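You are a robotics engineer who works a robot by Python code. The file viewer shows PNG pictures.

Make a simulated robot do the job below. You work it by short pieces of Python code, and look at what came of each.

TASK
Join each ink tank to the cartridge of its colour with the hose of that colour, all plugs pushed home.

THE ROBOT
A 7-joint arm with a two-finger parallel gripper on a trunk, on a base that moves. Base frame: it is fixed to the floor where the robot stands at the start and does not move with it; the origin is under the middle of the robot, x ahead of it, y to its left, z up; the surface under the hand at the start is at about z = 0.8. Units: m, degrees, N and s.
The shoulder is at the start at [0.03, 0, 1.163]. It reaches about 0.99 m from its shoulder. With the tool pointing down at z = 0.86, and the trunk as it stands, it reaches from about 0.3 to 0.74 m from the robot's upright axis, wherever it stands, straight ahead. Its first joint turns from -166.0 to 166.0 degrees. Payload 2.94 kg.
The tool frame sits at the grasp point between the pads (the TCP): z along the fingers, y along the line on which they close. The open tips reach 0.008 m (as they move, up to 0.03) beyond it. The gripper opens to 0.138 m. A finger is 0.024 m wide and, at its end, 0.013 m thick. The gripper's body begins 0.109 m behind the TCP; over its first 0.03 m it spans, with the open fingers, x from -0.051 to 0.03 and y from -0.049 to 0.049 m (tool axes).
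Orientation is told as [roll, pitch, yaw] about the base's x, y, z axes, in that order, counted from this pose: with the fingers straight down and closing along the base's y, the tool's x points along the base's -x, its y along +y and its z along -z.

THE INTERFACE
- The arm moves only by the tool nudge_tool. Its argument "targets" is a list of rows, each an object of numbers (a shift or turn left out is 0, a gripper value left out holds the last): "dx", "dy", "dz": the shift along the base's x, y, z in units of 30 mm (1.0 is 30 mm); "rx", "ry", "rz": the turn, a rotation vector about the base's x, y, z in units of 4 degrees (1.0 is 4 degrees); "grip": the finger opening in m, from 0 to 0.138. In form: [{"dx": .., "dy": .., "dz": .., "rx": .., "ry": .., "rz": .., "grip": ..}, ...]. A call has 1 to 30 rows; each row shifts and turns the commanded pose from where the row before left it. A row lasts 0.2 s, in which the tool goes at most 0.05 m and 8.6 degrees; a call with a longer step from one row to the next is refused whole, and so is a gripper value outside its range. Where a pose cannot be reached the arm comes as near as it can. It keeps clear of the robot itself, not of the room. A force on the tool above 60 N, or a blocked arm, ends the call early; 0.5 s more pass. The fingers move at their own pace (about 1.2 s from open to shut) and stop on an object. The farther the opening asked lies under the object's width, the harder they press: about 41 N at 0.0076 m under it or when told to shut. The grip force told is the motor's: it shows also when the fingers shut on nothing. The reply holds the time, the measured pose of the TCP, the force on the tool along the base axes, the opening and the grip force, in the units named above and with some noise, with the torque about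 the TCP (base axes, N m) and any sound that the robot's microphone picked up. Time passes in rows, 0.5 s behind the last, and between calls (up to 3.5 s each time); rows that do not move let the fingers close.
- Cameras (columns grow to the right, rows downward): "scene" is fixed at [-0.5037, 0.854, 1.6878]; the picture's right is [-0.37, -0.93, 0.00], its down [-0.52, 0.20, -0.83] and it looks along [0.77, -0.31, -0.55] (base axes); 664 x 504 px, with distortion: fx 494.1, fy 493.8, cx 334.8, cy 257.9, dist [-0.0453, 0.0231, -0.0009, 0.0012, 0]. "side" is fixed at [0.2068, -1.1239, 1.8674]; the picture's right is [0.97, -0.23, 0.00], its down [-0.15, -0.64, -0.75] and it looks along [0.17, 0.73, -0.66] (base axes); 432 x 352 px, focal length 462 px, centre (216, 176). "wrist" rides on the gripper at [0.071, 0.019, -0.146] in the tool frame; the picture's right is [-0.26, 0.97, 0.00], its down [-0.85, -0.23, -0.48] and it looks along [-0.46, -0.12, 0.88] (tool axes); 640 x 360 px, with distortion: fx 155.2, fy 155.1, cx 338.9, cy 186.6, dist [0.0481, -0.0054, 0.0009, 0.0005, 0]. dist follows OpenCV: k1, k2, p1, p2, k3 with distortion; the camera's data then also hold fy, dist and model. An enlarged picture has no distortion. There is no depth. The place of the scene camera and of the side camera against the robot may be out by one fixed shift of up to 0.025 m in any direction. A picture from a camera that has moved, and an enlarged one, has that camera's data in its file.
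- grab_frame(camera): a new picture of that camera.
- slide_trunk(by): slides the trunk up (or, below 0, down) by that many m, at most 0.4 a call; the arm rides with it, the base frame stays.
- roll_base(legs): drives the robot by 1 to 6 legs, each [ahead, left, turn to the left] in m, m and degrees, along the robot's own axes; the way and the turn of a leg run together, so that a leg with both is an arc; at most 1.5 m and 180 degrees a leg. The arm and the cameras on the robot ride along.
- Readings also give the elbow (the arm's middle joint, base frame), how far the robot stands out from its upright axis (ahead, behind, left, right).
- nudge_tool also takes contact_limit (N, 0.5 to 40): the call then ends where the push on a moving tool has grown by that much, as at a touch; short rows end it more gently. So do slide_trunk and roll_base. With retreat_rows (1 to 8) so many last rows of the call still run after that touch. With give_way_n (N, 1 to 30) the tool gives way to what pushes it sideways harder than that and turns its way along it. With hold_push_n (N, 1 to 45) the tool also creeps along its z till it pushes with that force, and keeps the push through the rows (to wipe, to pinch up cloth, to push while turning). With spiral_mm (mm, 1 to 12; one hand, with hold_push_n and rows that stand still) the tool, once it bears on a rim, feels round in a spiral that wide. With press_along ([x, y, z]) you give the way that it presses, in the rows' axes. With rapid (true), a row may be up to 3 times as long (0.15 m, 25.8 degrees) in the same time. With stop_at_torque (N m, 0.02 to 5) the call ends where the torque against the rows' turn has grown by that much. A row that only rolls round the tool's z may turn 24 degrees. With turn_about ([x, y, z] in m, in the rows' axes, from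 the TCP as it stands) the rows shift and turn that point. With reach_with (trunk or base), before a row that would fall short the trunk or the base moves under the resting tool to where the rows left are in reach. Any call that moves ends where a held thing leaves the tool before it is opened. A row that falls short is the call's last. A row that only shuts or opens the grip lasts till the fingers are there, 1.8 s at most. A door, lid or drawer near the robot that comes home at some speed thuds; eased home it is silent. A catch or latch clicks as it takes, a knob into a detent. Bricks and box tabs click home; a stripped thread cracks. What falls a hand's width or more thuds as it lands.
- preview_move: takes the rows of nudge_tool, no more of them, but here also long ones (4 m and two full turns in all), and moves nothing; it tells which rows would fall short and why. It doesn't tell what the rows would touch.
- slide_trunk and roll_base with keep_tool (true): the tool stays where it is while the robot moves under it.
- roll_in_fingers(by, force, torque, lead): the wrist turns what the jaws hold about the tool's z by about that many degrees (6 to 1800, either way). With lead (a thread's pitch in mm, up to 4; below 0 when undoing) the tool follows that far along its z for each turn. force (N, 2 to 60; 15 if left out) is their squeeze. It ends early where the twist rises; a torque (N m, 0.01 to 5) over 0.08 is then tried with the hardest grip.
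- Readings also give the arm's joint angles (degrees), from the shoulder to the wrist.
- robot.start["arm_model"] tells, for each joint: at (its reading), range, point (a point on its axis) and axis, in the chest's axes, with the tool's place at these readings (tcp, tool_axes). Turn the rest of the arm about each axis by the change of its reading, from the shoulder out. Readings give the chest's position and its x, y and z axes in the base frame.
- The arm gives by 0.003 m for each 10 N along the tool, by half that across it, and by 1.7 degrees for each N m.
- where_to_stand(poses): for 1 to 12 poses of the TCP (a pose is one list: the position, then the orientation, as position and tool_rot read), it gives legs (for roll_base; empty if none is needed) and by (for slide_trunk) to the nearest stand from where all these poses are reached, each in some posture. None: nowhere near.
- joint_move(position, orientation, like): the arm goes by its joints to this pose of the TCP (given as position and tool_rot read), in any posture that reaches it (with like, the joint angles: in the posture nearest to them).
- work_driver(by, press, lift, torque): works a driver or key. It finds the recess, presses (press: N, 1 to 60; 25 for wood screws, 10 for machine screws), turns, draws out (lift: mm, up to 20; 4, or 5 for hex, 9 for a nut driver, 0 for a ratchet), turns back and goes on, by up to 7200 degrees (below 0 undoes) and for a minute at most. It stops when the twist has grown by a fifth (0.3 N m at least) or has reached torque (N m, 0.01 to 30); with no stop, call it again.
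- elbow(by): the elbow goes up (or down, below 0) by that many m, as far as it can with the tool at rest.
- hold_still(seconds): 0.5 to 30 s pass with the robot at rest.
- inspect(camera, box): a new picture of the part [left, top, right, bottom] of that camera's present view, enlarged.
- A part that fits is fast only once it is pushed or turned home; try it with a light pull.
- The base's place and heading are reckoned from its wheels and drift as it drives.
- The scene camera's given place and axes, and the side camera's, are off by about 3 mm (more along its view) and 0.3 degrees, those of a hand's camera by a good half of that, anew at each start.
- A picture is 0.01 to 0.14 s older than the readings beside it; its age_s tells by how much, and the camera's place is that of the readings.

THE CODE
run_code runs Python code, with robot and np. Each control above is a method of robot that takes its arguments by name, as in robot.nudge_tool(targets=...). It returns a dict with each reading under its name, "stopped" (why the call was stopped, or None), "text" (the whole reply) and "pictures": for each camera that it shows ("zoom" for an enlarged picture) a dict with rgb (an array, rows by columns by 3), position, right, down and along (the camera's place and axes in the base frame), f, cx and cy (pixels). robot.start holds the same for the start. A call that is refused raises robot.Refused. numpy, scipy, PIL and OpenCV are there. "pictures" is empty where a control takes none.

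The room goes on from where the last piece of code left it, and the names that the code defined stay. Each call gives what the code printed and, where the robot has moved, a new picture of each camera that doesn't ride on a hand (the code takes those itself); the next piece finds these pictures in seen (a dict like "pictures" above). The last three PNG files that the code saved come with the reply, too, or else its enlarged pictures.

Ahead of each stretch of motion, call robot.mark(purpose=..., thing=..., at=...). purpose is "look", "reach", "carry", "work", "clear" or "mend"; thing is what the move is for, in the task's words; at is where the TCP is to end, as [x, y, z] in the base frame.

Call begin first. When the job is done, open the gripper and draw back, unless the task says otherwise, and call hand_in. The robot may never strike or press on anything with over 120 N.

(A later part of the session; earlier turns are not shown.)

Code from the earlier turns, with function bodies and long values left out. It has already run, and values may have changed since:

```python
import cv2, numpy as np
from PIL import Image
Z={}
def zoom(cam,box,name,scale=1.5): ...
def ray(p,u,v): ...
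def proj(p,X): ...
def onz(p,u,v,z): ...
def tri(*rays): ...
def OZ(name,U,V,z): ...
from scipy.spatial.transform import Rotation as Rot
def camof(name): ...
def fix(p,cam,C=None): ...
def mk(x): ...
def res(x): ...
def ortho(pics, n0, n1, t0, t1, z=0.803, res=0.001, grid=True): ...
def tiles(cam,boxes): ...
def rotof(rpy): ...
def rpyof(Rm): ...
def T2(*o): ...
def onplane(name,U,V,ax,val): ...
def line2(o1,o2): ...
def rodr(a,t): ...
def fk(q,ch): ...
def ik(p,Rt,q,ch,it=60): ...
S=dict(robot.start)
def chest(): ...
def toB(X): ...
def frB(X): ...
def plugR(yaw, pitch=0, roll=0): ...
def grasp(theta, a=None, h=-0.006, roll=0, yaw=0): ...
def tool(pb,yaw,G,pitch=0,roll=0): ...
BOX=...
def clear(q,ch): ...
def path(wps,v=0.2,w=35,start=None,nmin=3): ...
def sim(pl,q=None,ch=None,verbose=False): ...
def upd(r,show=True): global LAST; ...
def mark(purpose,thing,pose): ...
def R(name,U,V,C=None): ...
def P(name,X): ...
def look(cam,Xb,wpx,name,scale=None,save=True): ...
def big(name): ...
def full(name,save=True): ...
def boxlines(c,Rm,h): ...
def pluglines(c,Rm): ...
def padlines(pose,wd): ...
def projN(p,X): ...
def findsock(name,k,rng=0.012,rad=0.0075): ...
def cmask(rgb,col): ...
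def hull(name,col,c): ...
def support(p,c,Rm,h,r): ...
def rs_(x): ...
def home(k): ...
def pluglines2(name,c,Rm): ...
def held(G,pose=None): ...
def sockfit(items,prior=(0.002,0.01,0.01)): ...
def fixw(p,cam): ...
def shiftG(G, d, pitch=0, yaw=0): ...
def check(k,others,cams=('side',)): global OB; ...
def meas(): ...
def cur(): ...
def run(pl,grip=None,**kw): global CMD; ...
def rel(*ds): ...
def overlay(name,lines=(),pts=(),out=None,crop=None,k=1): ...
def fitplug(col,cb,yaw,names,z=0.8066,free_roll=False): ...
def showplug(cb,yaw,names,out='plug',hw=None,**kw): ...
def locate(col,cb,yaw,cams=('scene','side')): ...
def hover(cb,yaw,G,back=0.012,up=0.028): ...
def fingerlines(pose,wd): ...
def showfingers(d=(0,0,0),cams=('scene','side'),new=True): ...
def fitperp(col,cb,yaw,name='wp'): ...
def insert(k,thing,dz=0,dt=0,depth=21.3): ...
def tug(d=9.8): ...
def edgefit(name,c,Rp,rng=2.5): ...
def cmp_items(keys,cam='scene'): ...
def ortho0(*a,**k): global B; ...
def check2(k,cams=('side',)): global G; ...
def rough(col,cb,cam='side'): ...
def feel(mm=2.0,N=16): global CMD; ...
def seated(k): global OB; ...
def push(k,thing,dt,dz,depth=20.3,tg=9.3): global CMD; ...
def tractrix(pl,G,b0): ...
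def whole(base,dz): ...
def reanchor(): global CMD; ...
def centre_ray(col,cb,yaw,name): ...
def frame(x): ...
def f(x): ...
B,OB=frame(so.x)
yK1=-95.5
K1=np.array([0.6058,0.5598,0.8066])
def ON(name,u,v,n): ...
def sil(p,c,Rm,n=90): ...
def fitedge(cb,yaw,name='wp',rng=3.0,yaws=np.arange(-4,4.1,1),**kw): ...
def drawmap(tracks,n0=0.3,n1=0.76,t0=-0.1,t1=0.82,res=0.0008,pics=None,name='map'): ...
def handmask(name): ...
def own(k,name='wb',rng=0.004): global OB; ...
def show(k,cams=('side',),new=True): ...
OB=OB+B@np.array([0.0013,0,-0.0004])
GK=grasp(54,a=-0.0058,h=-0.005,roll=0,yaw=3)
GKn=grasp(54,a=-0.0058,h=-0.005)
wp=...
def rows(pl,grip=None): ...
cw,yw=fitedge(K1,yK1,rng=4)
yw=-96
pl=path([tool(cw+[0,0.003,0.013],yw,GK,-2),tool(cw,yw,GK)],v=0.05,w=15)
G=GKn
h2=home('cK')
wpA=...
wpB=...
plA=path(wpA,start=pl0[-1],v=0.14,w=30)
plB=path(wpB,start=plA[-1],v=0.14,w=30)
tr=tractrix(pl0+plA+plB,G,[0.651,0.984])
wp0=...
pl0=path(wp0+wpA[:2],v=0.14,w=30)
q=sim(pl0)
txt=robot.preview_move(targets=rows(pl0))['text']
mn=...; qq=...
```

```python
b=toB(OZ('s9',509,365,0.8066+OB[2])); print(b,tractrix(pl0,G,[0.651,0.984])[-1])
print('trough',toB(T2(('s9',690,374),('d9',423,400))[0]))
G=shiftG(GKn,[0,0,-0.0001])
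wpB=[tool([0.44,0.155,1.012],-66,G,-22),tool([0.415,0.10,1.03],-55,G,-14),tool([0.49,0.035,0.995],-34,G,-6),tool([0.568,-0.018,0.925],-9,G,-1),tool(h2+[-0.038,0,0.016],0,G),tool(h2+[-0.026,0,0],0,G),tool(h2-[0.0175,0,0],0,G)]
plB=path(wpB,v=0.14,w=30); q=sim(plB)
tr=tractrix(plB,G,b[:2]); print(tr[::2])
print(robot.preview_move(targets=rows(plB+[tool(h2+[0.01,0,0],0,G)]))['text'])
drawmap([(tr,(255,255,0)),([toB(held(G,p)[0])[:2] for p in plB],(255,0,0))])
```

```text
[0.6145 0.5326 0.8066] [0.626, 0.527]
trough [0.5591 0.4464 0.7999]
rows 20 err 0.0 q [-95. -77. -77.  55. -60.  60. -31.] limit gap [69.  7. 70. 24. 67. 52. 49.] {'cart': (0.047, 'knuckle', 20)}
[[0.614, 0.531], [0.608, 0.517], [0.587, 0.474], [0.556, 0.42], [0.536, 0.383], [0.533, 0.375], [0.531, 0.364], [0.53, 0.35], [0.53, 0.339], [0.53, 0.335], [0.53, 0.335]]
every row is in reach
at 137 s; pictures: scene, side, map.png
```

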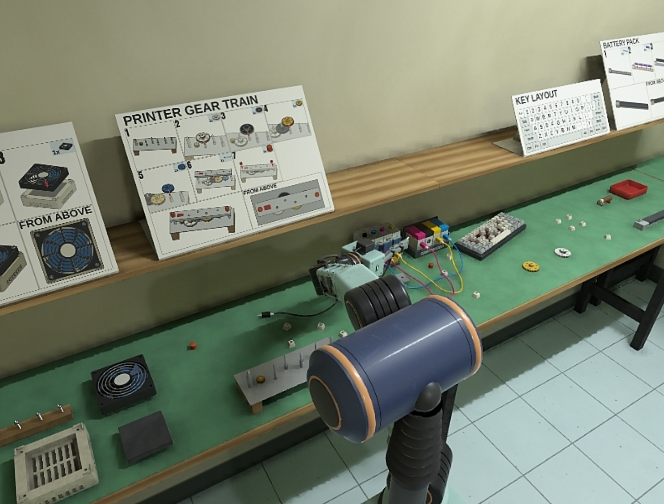

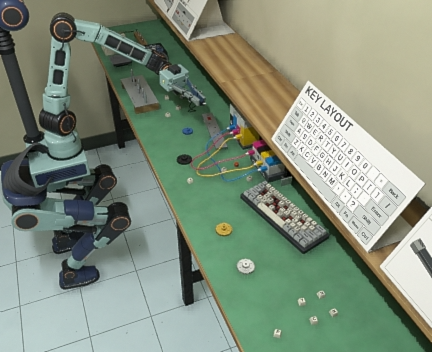

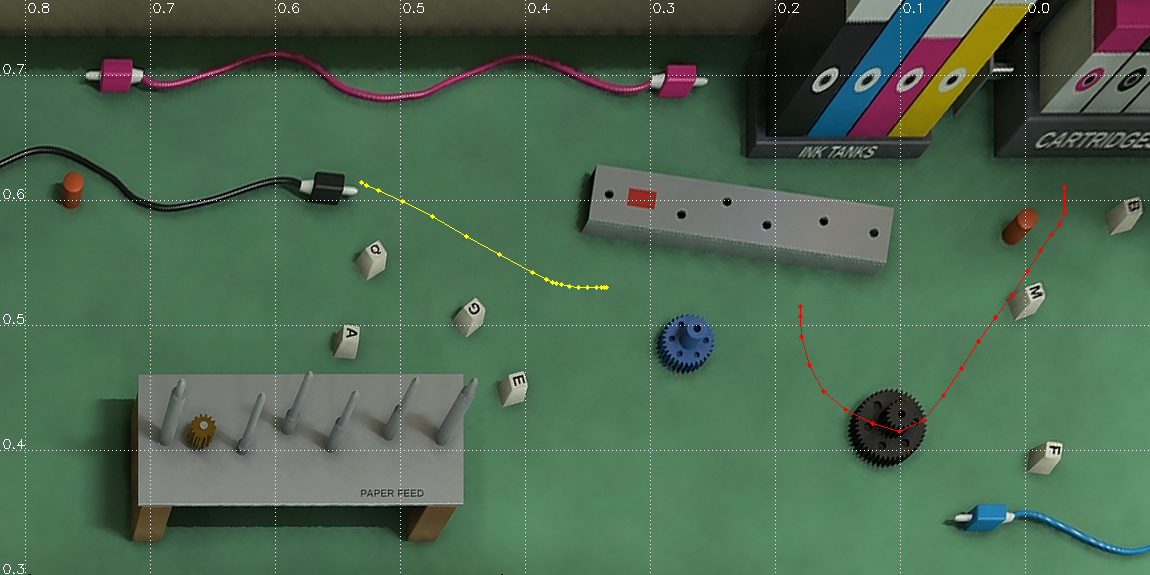

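```python
wpB=[tool([0.44,0.175,1.012],-68,G,-23),tool([0.42,0.14,1.028],-58,G,-15),tool([0.50,0.09,1.003],-38,G,-7),tool([0.568,0.02,0.955],-16,G,-2),tool([0.586,-0.025,0.895],-3,G),tool(h2+[-0.035,0,0.01],0,G),tool(h2+[-0.026,0,0],0,G),tool(h2-[0.0175,0,0],0,G)]
plB=path(wpB,v=0.14,w=30); q=sim(plB)
tr=tractrix(plB,G,b[:2]); print(tr[::2])
txt=robot.preview_move(targets=rows(plB+[tool(h2+[0.01,0,0],0,G)]))['text']; print(txt)
if txt.startswith('every') and 0.54<tr[-1][0]<0.562:
    run(plB); print(toB(S['elbow']))
    check2('cK'); look('scene',[0.53,0.2,0.83],170,'s9')
```

```text
rows 21 err 0.0 q [-95. -77. -77.  55. -61.  60. -31.] limit gap [69.  7. 69. 24. 69. 48. 49.] {'shelf': (0.059, 'conn', 15), 'cart': (0.047, 'knuckle', 21)}
[[0.614, 0.531], [0.61, 0.521], [0.592, 0.487], [0.564, 0.44], [0.555, 0.424], [0.554, 0.423], [0.551, 0.406], [0.549, 0.382], [0.548, 0.355], [0.548, 0.338], [0.548, 0.337]]
every row is in reach
t 141.8 stopped None TCP(b) [ 0.5863 -0.0314  0.8729] rpy [-0.2, -53.8, 9.3] F(b) [-0.1  0.1  0.5] w 0.0133 gf 40.9 q [-94.7, -74.0, -82.0, 55.0, -55.0, 57.9, -31.8]
   > joints allow a turn about the tool's z of: [240.0, -140.0]
   reading - aim (mm) [-1.6 -0.2  0.8] fk [-0.2  1.2  1.7] deg [-0.1  0.2 -0.4]
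[0.0862 0.1588 0.934 ]
own ring [-0.2 -0.6] 37.7
{'front': -0.04, 'rear': -0.01, 'boot': -0.19}
tip - socket (mm) [-5.   0.2  0.6] axis [ 1. -0.  0.]
at 142 s; pictures: scene, side, chk.png, s9.png
```

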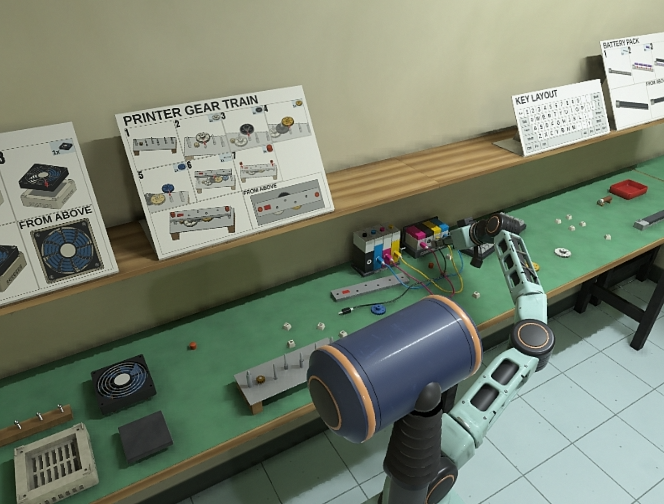

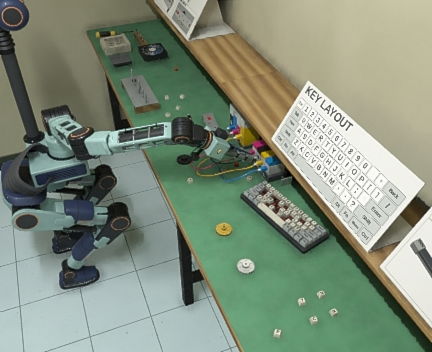

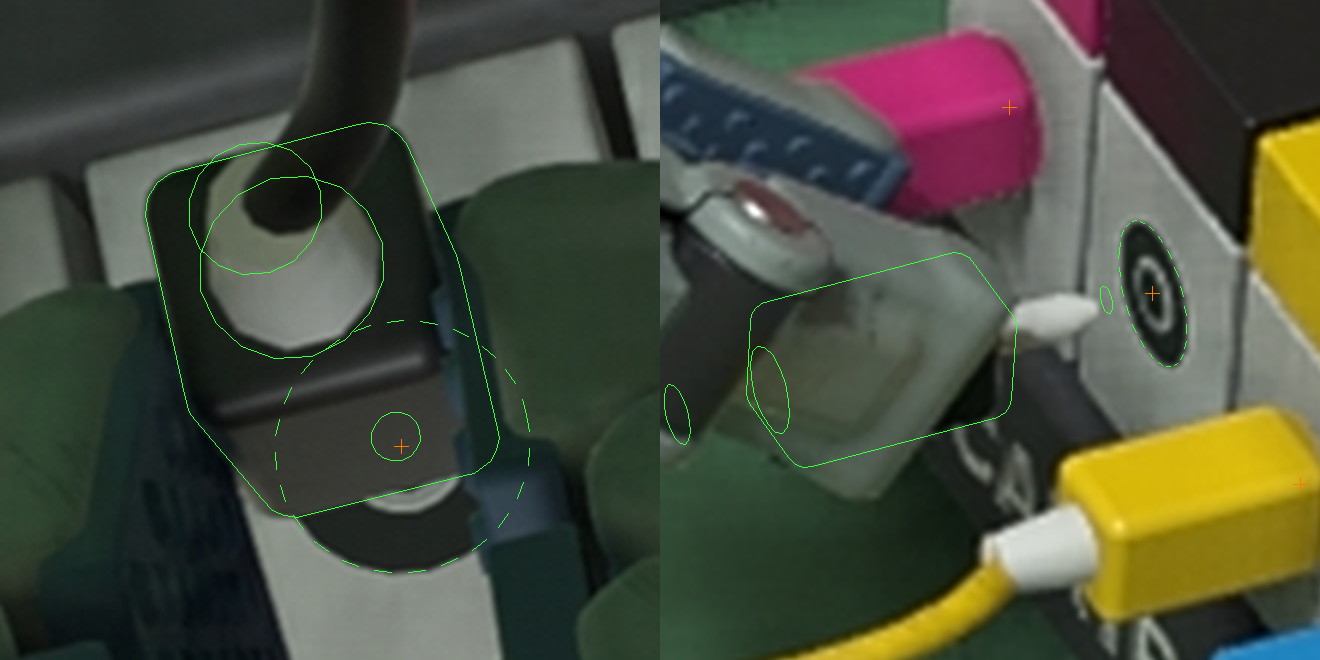

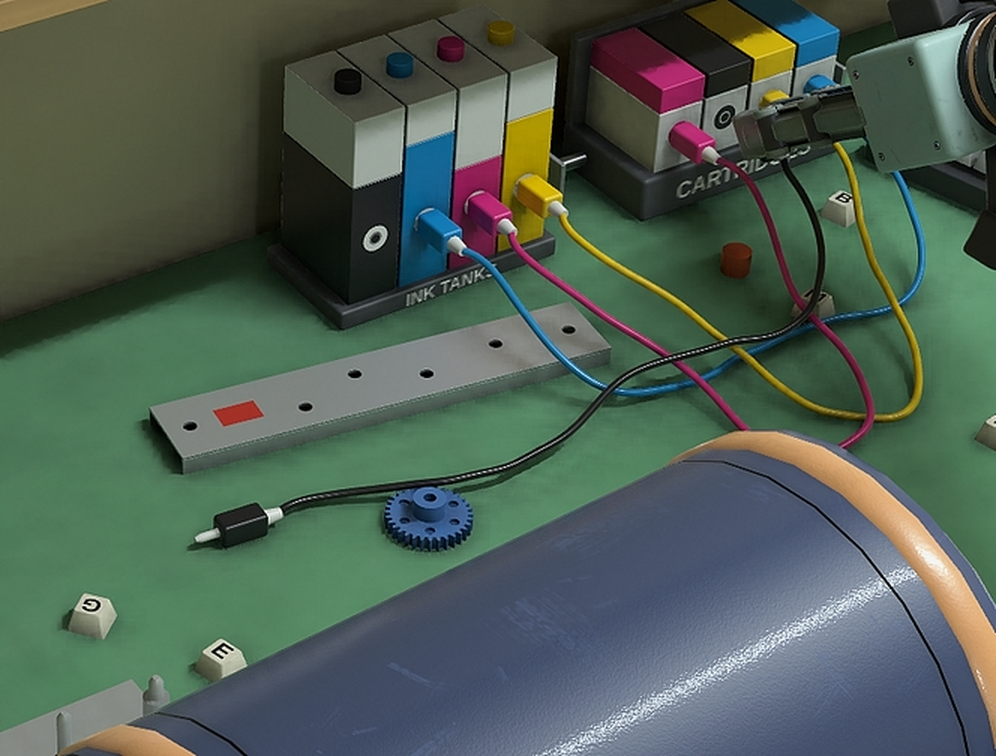

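```python
OB=OB+B@np.array([0.0012,0,-0.0002])
r=push('cK','black hose plug into black cartridge',0.4,-0.1,tg=10.3)
show('cK',('side','scene'))
K2=toB(OZ('s9',241,524,0.8066+OB[2])); look('scene',K2,110,'sp',scale=2,save=False)
c_,yK2=fitedge(K2,88,'sp',rng=8,yaws=np.arange(-12,12.1,1.5)); o=fixw(Z['sp'],'scene')['position']; d=frB(c_)-o; K2=toB(o+d*(0.8066+OB[2]-o[2])/d[2]); print(K2,yK2); showplug(K2,yK2,['sp'])
```

```text
t 143.5 stopped None TCP(b) [ 0.5963 -0.0312  0.8732] rpy [-0.1, -53.6, 9.4] F(b) [-2.9  1.4 -1. ] w 0.0133 gf 40.2 q [-97.0, -74.1, -82.4, 52.1, -55.1, 58.6, -32.6]
   > joints allow a turn about the tool's z of: [230.0, -140.0]
   reading - aim (mm) [-1.1 -0.6  0.4] fk [-0.6  0.5 -0. ] deg [-0.1  0.4 -0.2]
t 144.7 stopped None TCP(b) [ 0.6059 -0.0312  0.8727] rpy [0.7, -53.4, 9.2] F(b) [-14.7   4.2  -1.4] w 0.0133 gf 40.9 q [-99.8, -74.2, -82.5, 47.9, -54.8, 60.2, -33.9]
   > joints allow a turn about the tool's z of: [220.0, -140.0]
   > heard: snap
   reading - aim (mm) [-7.3 -0.6 -0.1] fk [-8.6 -0.1  0.5] deg [0.4 0.6 0.2]
[0.04, 0.33, 0.21]
t 145.6 stopped None TCP(b) [ 0.605  -0.0304  0.8737] rpy [0.2, -54.1, 9.3] F(b) [ 4.3 -1.3 -1.9] w 0.0133 gf 40.5 q [-98.3, -74.4, -82.4, 50.5, -54.9, 58.4, -33.2]
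   > joints allow a turn about the tool's z of: [230.0, -140.0]
   reading - aim (mm) [2.1 0.2 0.9] fk [ 1.6 -0.   0.2] deg [ 0.1 -0.1 -0.1]
tip - socket (mm) [10.   0.6  0.7] axis [ 1. -0.  0.]
shift mm [-3.2 -7.4  1.5] dyaw -4.5 score 1.56
[0.5223 0.3453 0.8066] 83.5
at 146 s; pictures: scene, side, chk.png, plug.png
```

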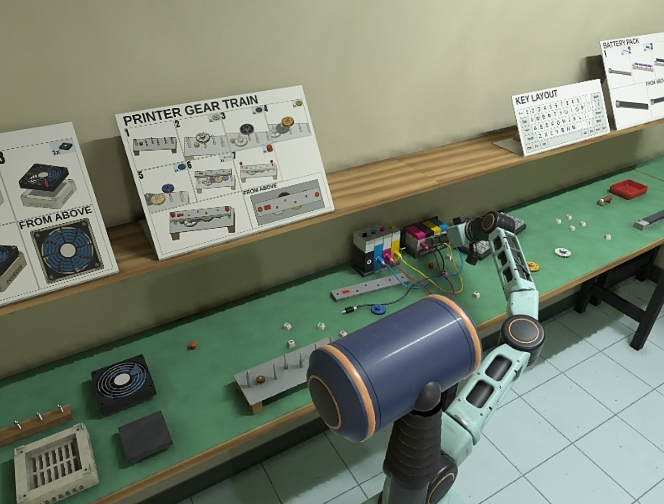

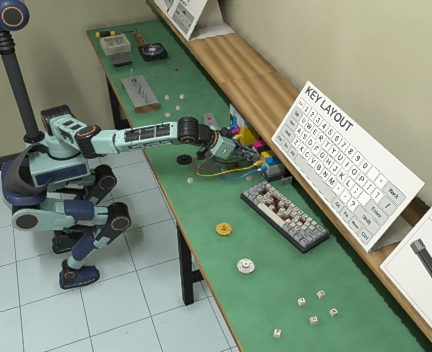

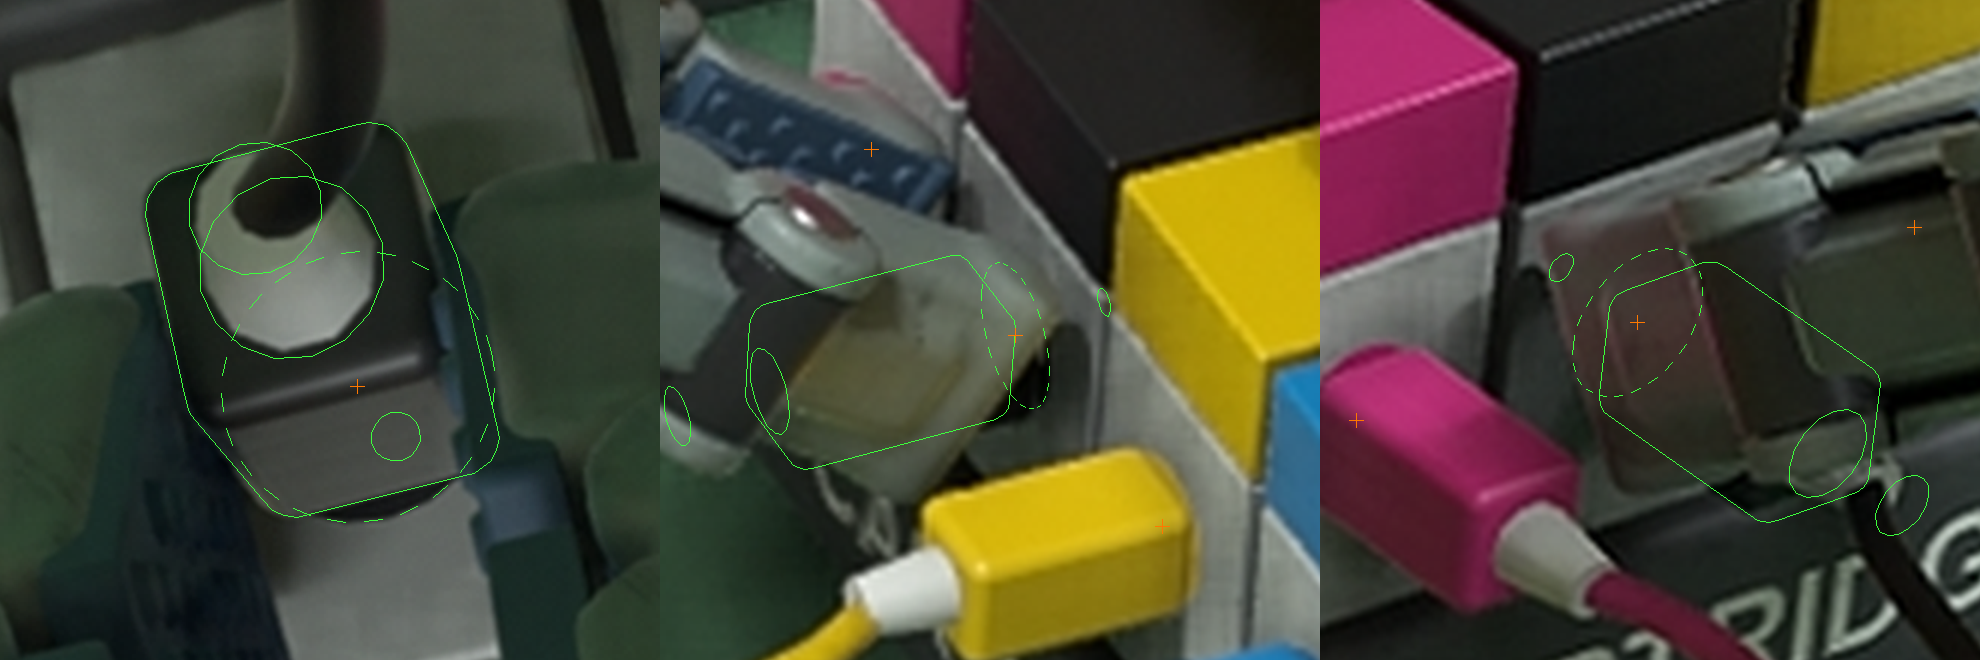

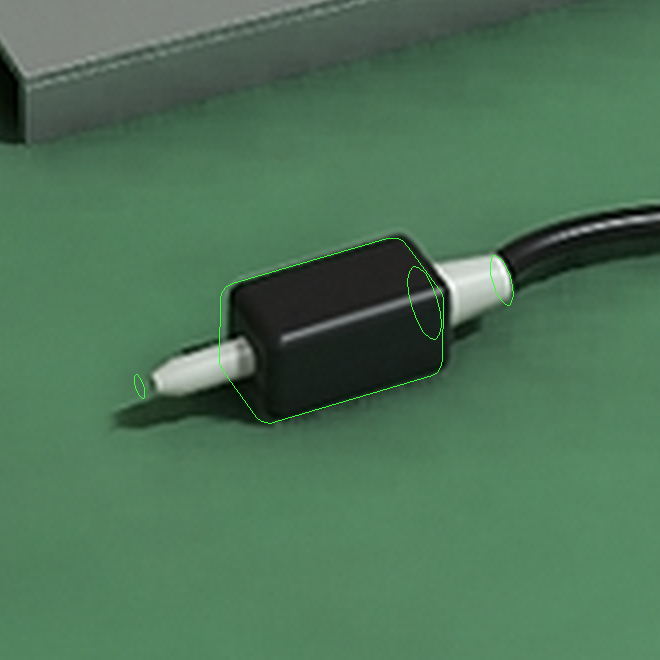

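```python
K2=K2+[0,-0.0012,0]; yK2=84
G2=grasp(49,a=-0.0068,h=-0.0051)
h2=home('cK')
wp=[tool(h2+[-0.022,0,0.032],0,GKn),tool([0.572,0.09,0.90],18,G2),tool([0.527,0.29,0.857],66,G2),hover(K2,yK2,G2,up=0.022,back=0.008)]
pl=path(wp,v=0.22,w=40); q=sim(pl)
txt=robot.preview_move(targets=rows(pl+[tool(K2,yK2,G2)]))['text']; print(txt)
if txt.startswith('every') and clear(q,chest())['shelf'][0]>0.02:
    mark('clear','black hose plug',wp[0])
    upd(robot.nudge_tool(targets=[{'grip':0.020}]))
    mark('reach','second plug of black hose',tool(K2,yK2,G2))
    run(pl,(4,0.027)); print(toB(S['elbow']))
    look('wrist',K2,106,'wp',save=False); look('scene',K2,110,'sp',scale=2,save=False)
    cw,yw=fitedge(K2,yK2,rng=4.5)
    showplug(cw,yw,['wp','sp'])
```

```text
rows 14 err 0.0 q [-110.  -80.  -72.   62.  -39.  103.  -74.] limit gap [ 54.   4.  65.  48. 109.  12.  98.] {'shelf': (0.021, 'wrist', 14), 'table': (0.044, 'knuckle', 14), 'cart': (0.032, 'knuckle', 0), 'bracket': (0.035, 'wrist', 14)}
every row is in reach
t 146.7 stopped None TCP(b) [ 0.6032 -0.0311  0.8729] rpy [0.3, -53.9, 9.3] F(b) [-1.5 -1.   0.4] w 0.0199 gf 0.0 q [-98.5, -74.3, -82.5, 50.1, -54.9, 58.7, -33.2]
   > mean force: [0.47, 0.14, -0.29]
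   > joints allow a turn about the tool's z of: [230.0, -140.0]
t 150.0 stopped None TCP(b) [0.5176 0.3148 0.8513] rpy [-0.1, -49.1, 93.6] F(b) [-0.3  0.4  0.3] w 0.0269 gf 0.0 q [-108.2, -70.9, -86.9, 62.4, -24.5, 98.4, -82.3]
   > joints allow a turn about the tool's z of: [280.0, -100.0]
   reading - aim (mm) [-1.7 -0.6 -0.3] fk [-2.4 -0.   0.4] deg [ 0.1 -0.1 -0. ]
[0.1585 0.1894 0.9519]
shift mm [1.1 0.2 0.8] dyaw 0.0 score 1.41
at 150 s; pictures: scene, side, plug.png
```

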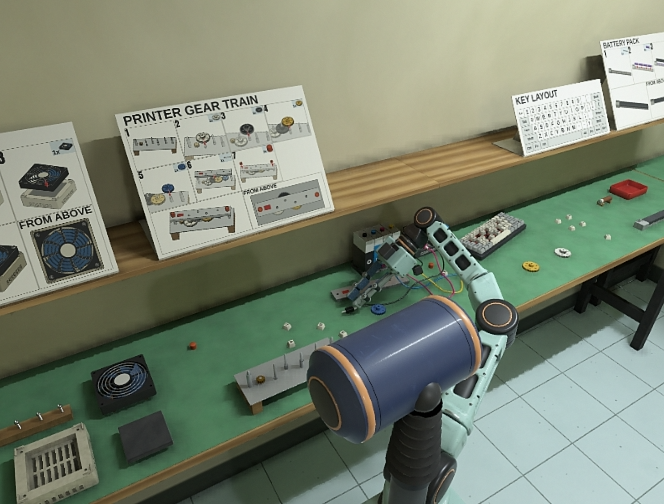

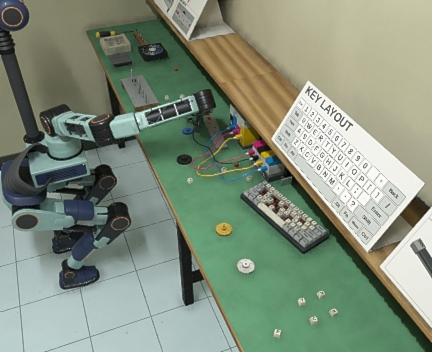

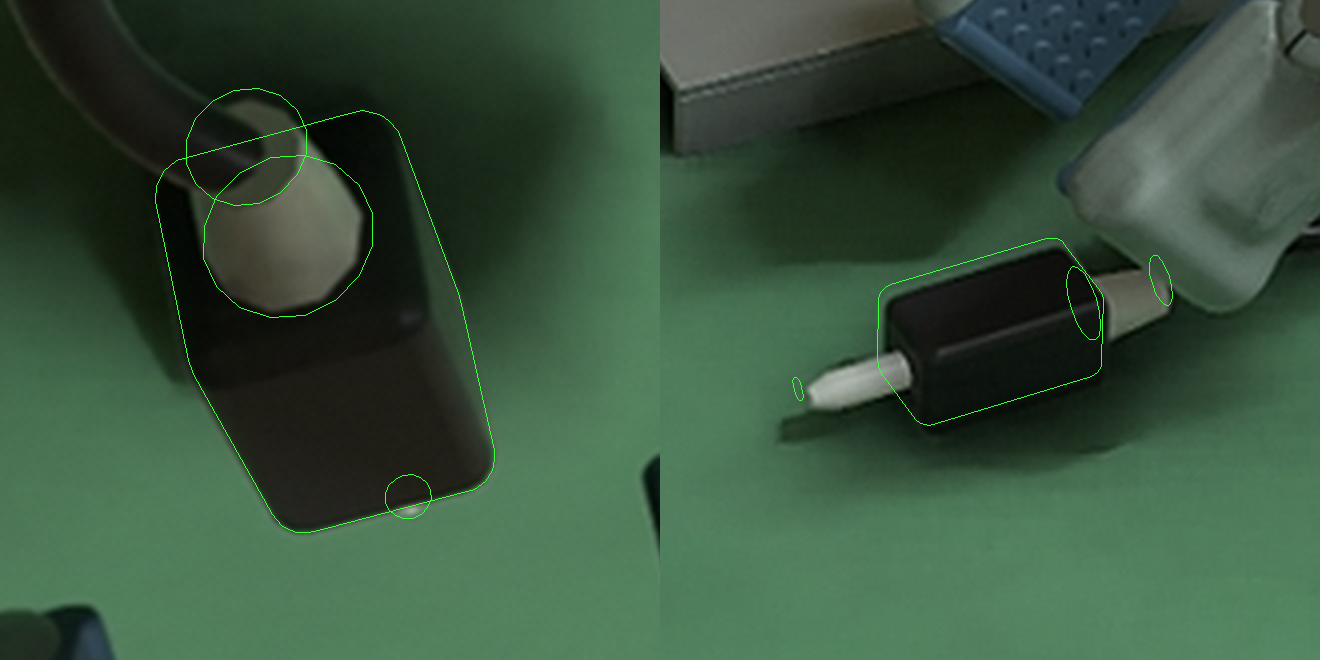

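```python
G=G2
r=run(path([tool(cw+[0,-0.002,0.013],yw,G),tool(cw,yw,G)],v=0.06))
upd(robot.nudge_tool(targets=[{'grip':0.0}]))
c,Rp=held(G); look('wrist',toB(c),106,'wb',save=False); e=edgefit('wb',c,Rp); print(e)
h=home('tK')
if 0.0125<S['width']<0.0142:
    G=shiftG(G,[0,0,np.median(list(e.values()))*1e-3])
    mark('carry','second plug of black hose to black ink tank',tool(h,0,G))
    pl=path([tool([0.532,0.333,0.87],68,G,-8),tool([0.562,0.275,0.925],30,G,-5),tool([0.587,0.212,0.893],3,G),tool(h+[-0.032,0,0.004],0,G),tool(h+[-0.025,0,0],0,G),tool(h+[-0.017,0,0],0,G)],v=0.13,w=35); q=sim(pl)
    txt=robot.preview_move(targets=rows(pl))['text']; print(txt)
    qq=S['joint angles']; mn=1
    for p_,R_ in pl:
        qq,_=ik(p_,R_,qq,chest()); mn=min(mn,clear(qq,chest())['shelf'][0])
    if txt.startswith('every') and mn>0.02:
        run(pl)
        check2('tK')
        look('scene',[0.52,0.1,0.82],170,'s5')
```

```text
t 151.0 stopped None TCP(b) [0.5206 0.3238 0.8308] rpy [0.0, -48.9, 93.6] F(b) [-0.5  0.4 -0.6] w 0.0269 gf 0.0 q [-107.5, -70.0, -91.1, 65.6, -22.1, 94.5, -84.6]
   > joints allow a turn about the tool's z of: [280.0, -100.0]
   reading - aim (mm) [-0.7  0.2  0.4] fk [-1.3 -1.1  1.2] deg [-0.1  0.   0.1]
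t 151.8 stopped None TCP(b) [0.5205 0.3238 0.8309] rpy [-0.1, -49.0, 93.6] F(b) [-1.1  0.6 -0.2] w 0.0131 gf 41.5 q [-107.5, -70.0, -91.1, 65.6, -22.1, 94.5, -84.6]
   > mean force: [-0.05, -0.2, 0.26]
   > joints allow a turn about the tool's z of: [280.0, -100.0]
{'front': -0.07, 'rear': 0.23, 'boot': -0.19}
rows 17 err 0.0 q [ -89.  -35. -107.   98.  -16.   26.  -24.] limit gap [ 56.  14.  40.  47. 142.  21.  87.] {'shelf': (0.036, 'wrist', 0), 'table': (0.023, 'knuckle', 0), 'tanks': (0.045, 'knuckle', 17), 'bracket': (0.048, 'wrist', 1)}
every row is in reach
t 155.6 stopped None TCP(b) [0.5895 0.2003 0.8735] rpy [0.0, -49.0, 9.7] F(b) [-0.5  0.2  0.2] w 0.0131 gf 40.6 q [-88.0, -35.6, -106.0, 97.9, -17.6, 26.9, -23.1]
   > joints allow a turn about the tool's z of: [230.0, -180.0]
   reading - aim (mm) [-0.3 -0.7  0.2] fk [-1.2 -1.7  0.7] deg [-0.   0.   0.2]
own ring [0.6 0.6] 54.7
{'front': -0.1, 'rear': -0.22, 'boot': -0.19}
tip - socket (mm) [-4.5 -0.6 -0.6] axis [ 1.  0. -0.]
at 156 s; pictures: scene, side, chk.png, s5.png
```

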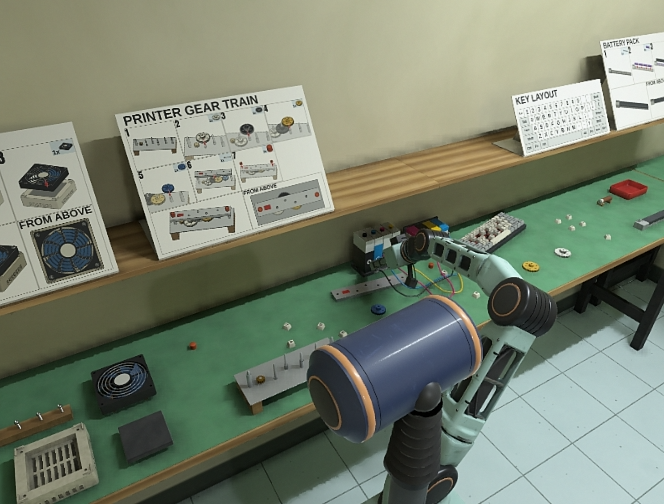

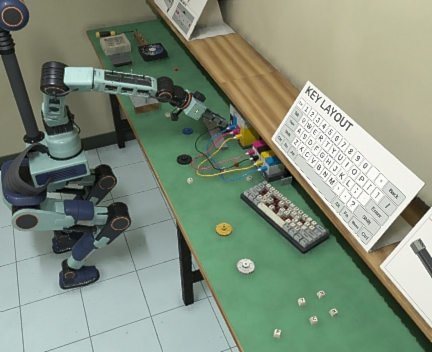

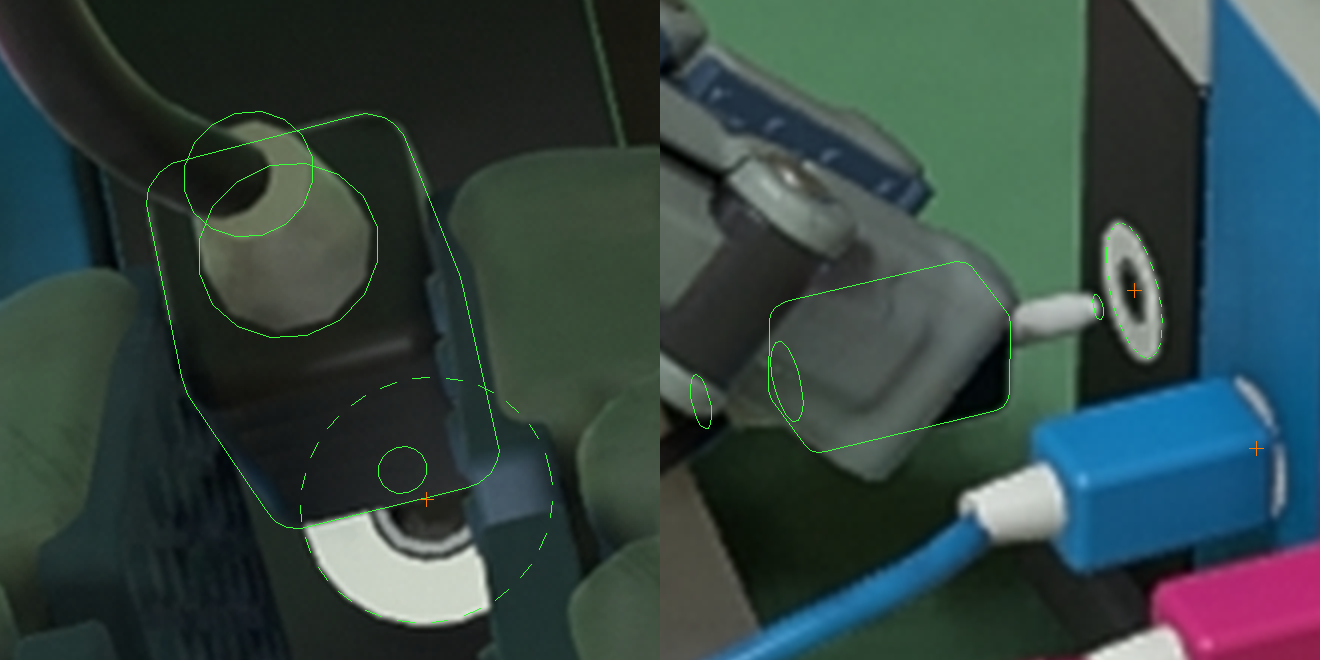

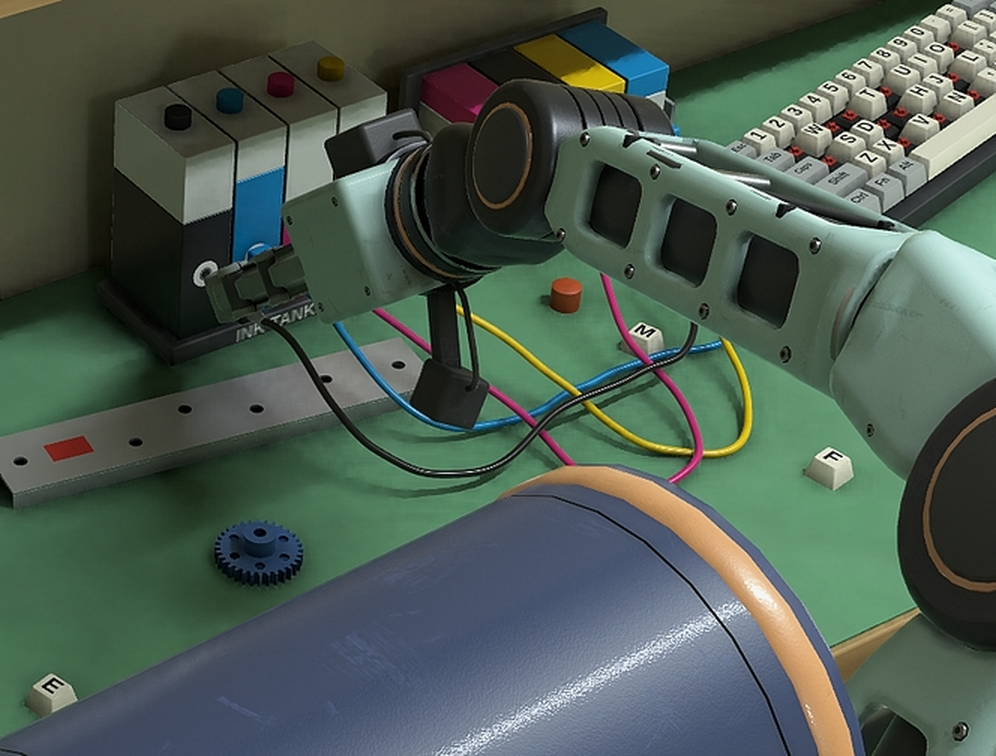

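```python
r=push('tK','black hose plug into black ink tank',0.5,0.85,tg=10.3)
show('tK',('side','scene'))
```

```text
t 157.2 stopped None TCP(b) [0.5959 0.1998 0.8723] rpy [-0.1, -48.8, 9.6] F(b) [-2.3 -0.3  0. ] w 0.0131 gf 40.4 q [-90.2, -35.5, -107.5, 96.5, -18.1, 27.2, -22.2]
   > joints allow a turn about the tool's z of: [230.0, -180.0]
   reading - aim (mm) [-2.9 -1.1 -1.3] fk [-2.3 -2.1  1.3] deg [-0.1  0.2 -0. ]
t 158.5 stopped None TCP(b) [0.6063 0.199  0.8736] rpy [0.3, -48.2, 9.4] F(b) [-19.2   1.8   1.7] w 0.0131 gf 41.3 q [-93.4, -36.0, -109.6, 94.1, -18.7, 28.6, -21.0]
   > joints allow a turn about the tool's z of: [230.0, -180.0]
   > heard: snap
   reading - aim (mm) [-8.3 -1.9  0. ] fk [-7.7 -0.  -0.1] deg [0.2 0.8 0.1]
[0.03, 0.3, 0.01]
t 159.3 stopped None TCP(b) [0.6059 0.199  0.8731] rpy [0.0, -48.9, 9.7] F(b) [ 4.7 -2.1 -2.2] w 0.0131 gf 40.9 q [-92.0, -35.9, -108.6, 95.3, -18.6, 27.3, -21.5]
   > joints allow a turn about the tool's z of: [230.0, -180.0]
   reading - aim (mm) [ 1.6 -1.9 -0.5] fk [ 1.7 -1.2 -0.9] deg [-0.   0.1  0.2]
tip - socket (mm) [10.   -0.1   0.25] axis [ 1.  0. -0.]
at 159 s; pictures: scene, side, chk.png
```

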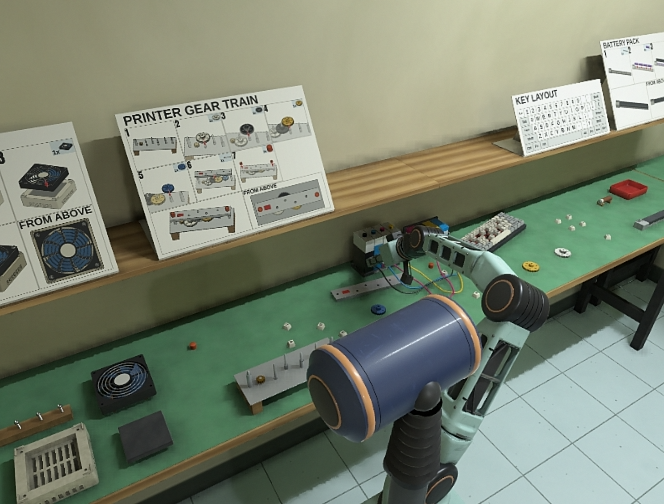

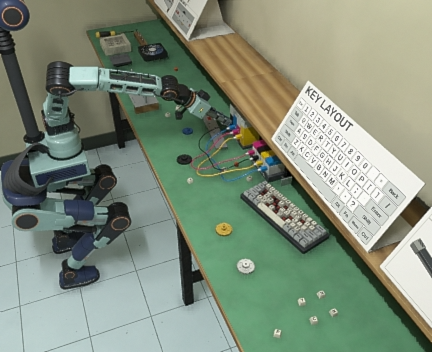

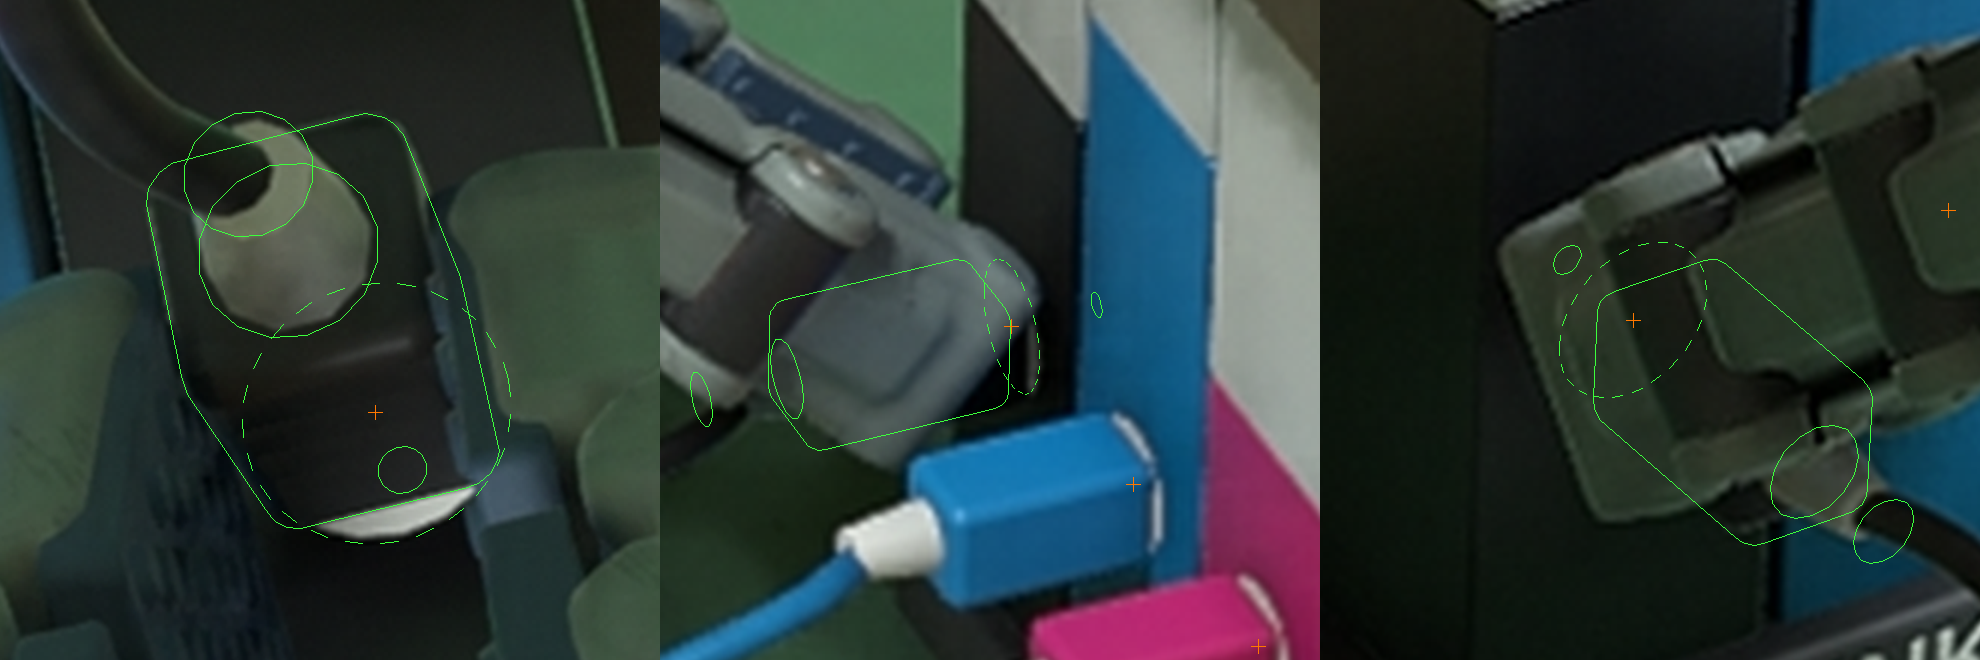

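```python
h=home('tK')
wp=[tool(h+[-0.022,0,0.03],0,G2),tool([0.555,0.19,0.94],0,G2),tool([0.49,0.17,1.03],0,G2)]
pl=path(wp,v=0.14,w=40); q=sim(pl); txt=robot.preview_move(targets=rows(pl))['text']; print(txt)
mark('clear','black hose plug',wp[-1])
upd(robot.nudge_tool(targets=[{'grip':0.020}]))
run(pl,(4,0.09))
ims=[]
for nm,cen,ks in(('dA',[0.62,0.153,0.85],['tK','tC','tM','tY']),('dB',[0.62,-0.047,0.85],['cM','cK','cY','cC'])):
    look('side',cen,72,nm,scale=2,save=False); u,v=P(nm,frB(cen))
    ims.append(np.array(overlay(nm,sum([pluglines2(nm,frB(home(k)),plugR(0))[:-16] for k in ks],[]),out='/tmp/x',crop=[int(u)-150,int(v)-150,int(u)+170,int(v)+150],k=3)))
Image.fromarray(np.hstack(ims)).save('final.png')
look('scene',[0.57,0.06,0.83],150,'s9'); look('wrist',[0.6,0.06,0.84],260,'w9')
```

```text
rows 11 err 0.0 q [-59. -31. -80.  85.  -8.  56. -30.] limit gap [ 73.  48.  39.  51. 146.  59. 142.] {'shelf': (0.053, 'conn', 4), 'tanks': (0.03, 'knuckle', 0)}
every row is in reach
t 161.1 stopped None TCP(b) [0.606  0.199  0.8732] rpy [-0.1, -48.8, 9.6] F(b) [0.  0.3 0.7] w 0.0199 gf 0.2 q [-92.3, -36.0, -108.8, 95.1, -18.7, 27.5, -21.4]
   > mean force: [0.24, -0.25, -0.22]
   > joints allow a turn about the tool's z of: [230.0, -180.0]
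t 163.8 stopped None TCP(b) [0.4665 0.1698 1.0529] rpy [0.2, -48.8, 9.6] F(b) [-0.4  0.2  0. ] w 0.0901 gf 0.0 q [-59.8, -31.2, -79.7, 84.4, -9.1, 56.1, -29.4]
   > joints allow a turn about the tool's z of: [230.0, -170.0]
   reading - aim (mm) [-2.7 -0.2 -0.1] fk [-2.3  0.8  1.1] deg [0.1 0.2 0.2]
at 164 s; pictures: scene, side, final.png, s9.png, w9.png
```

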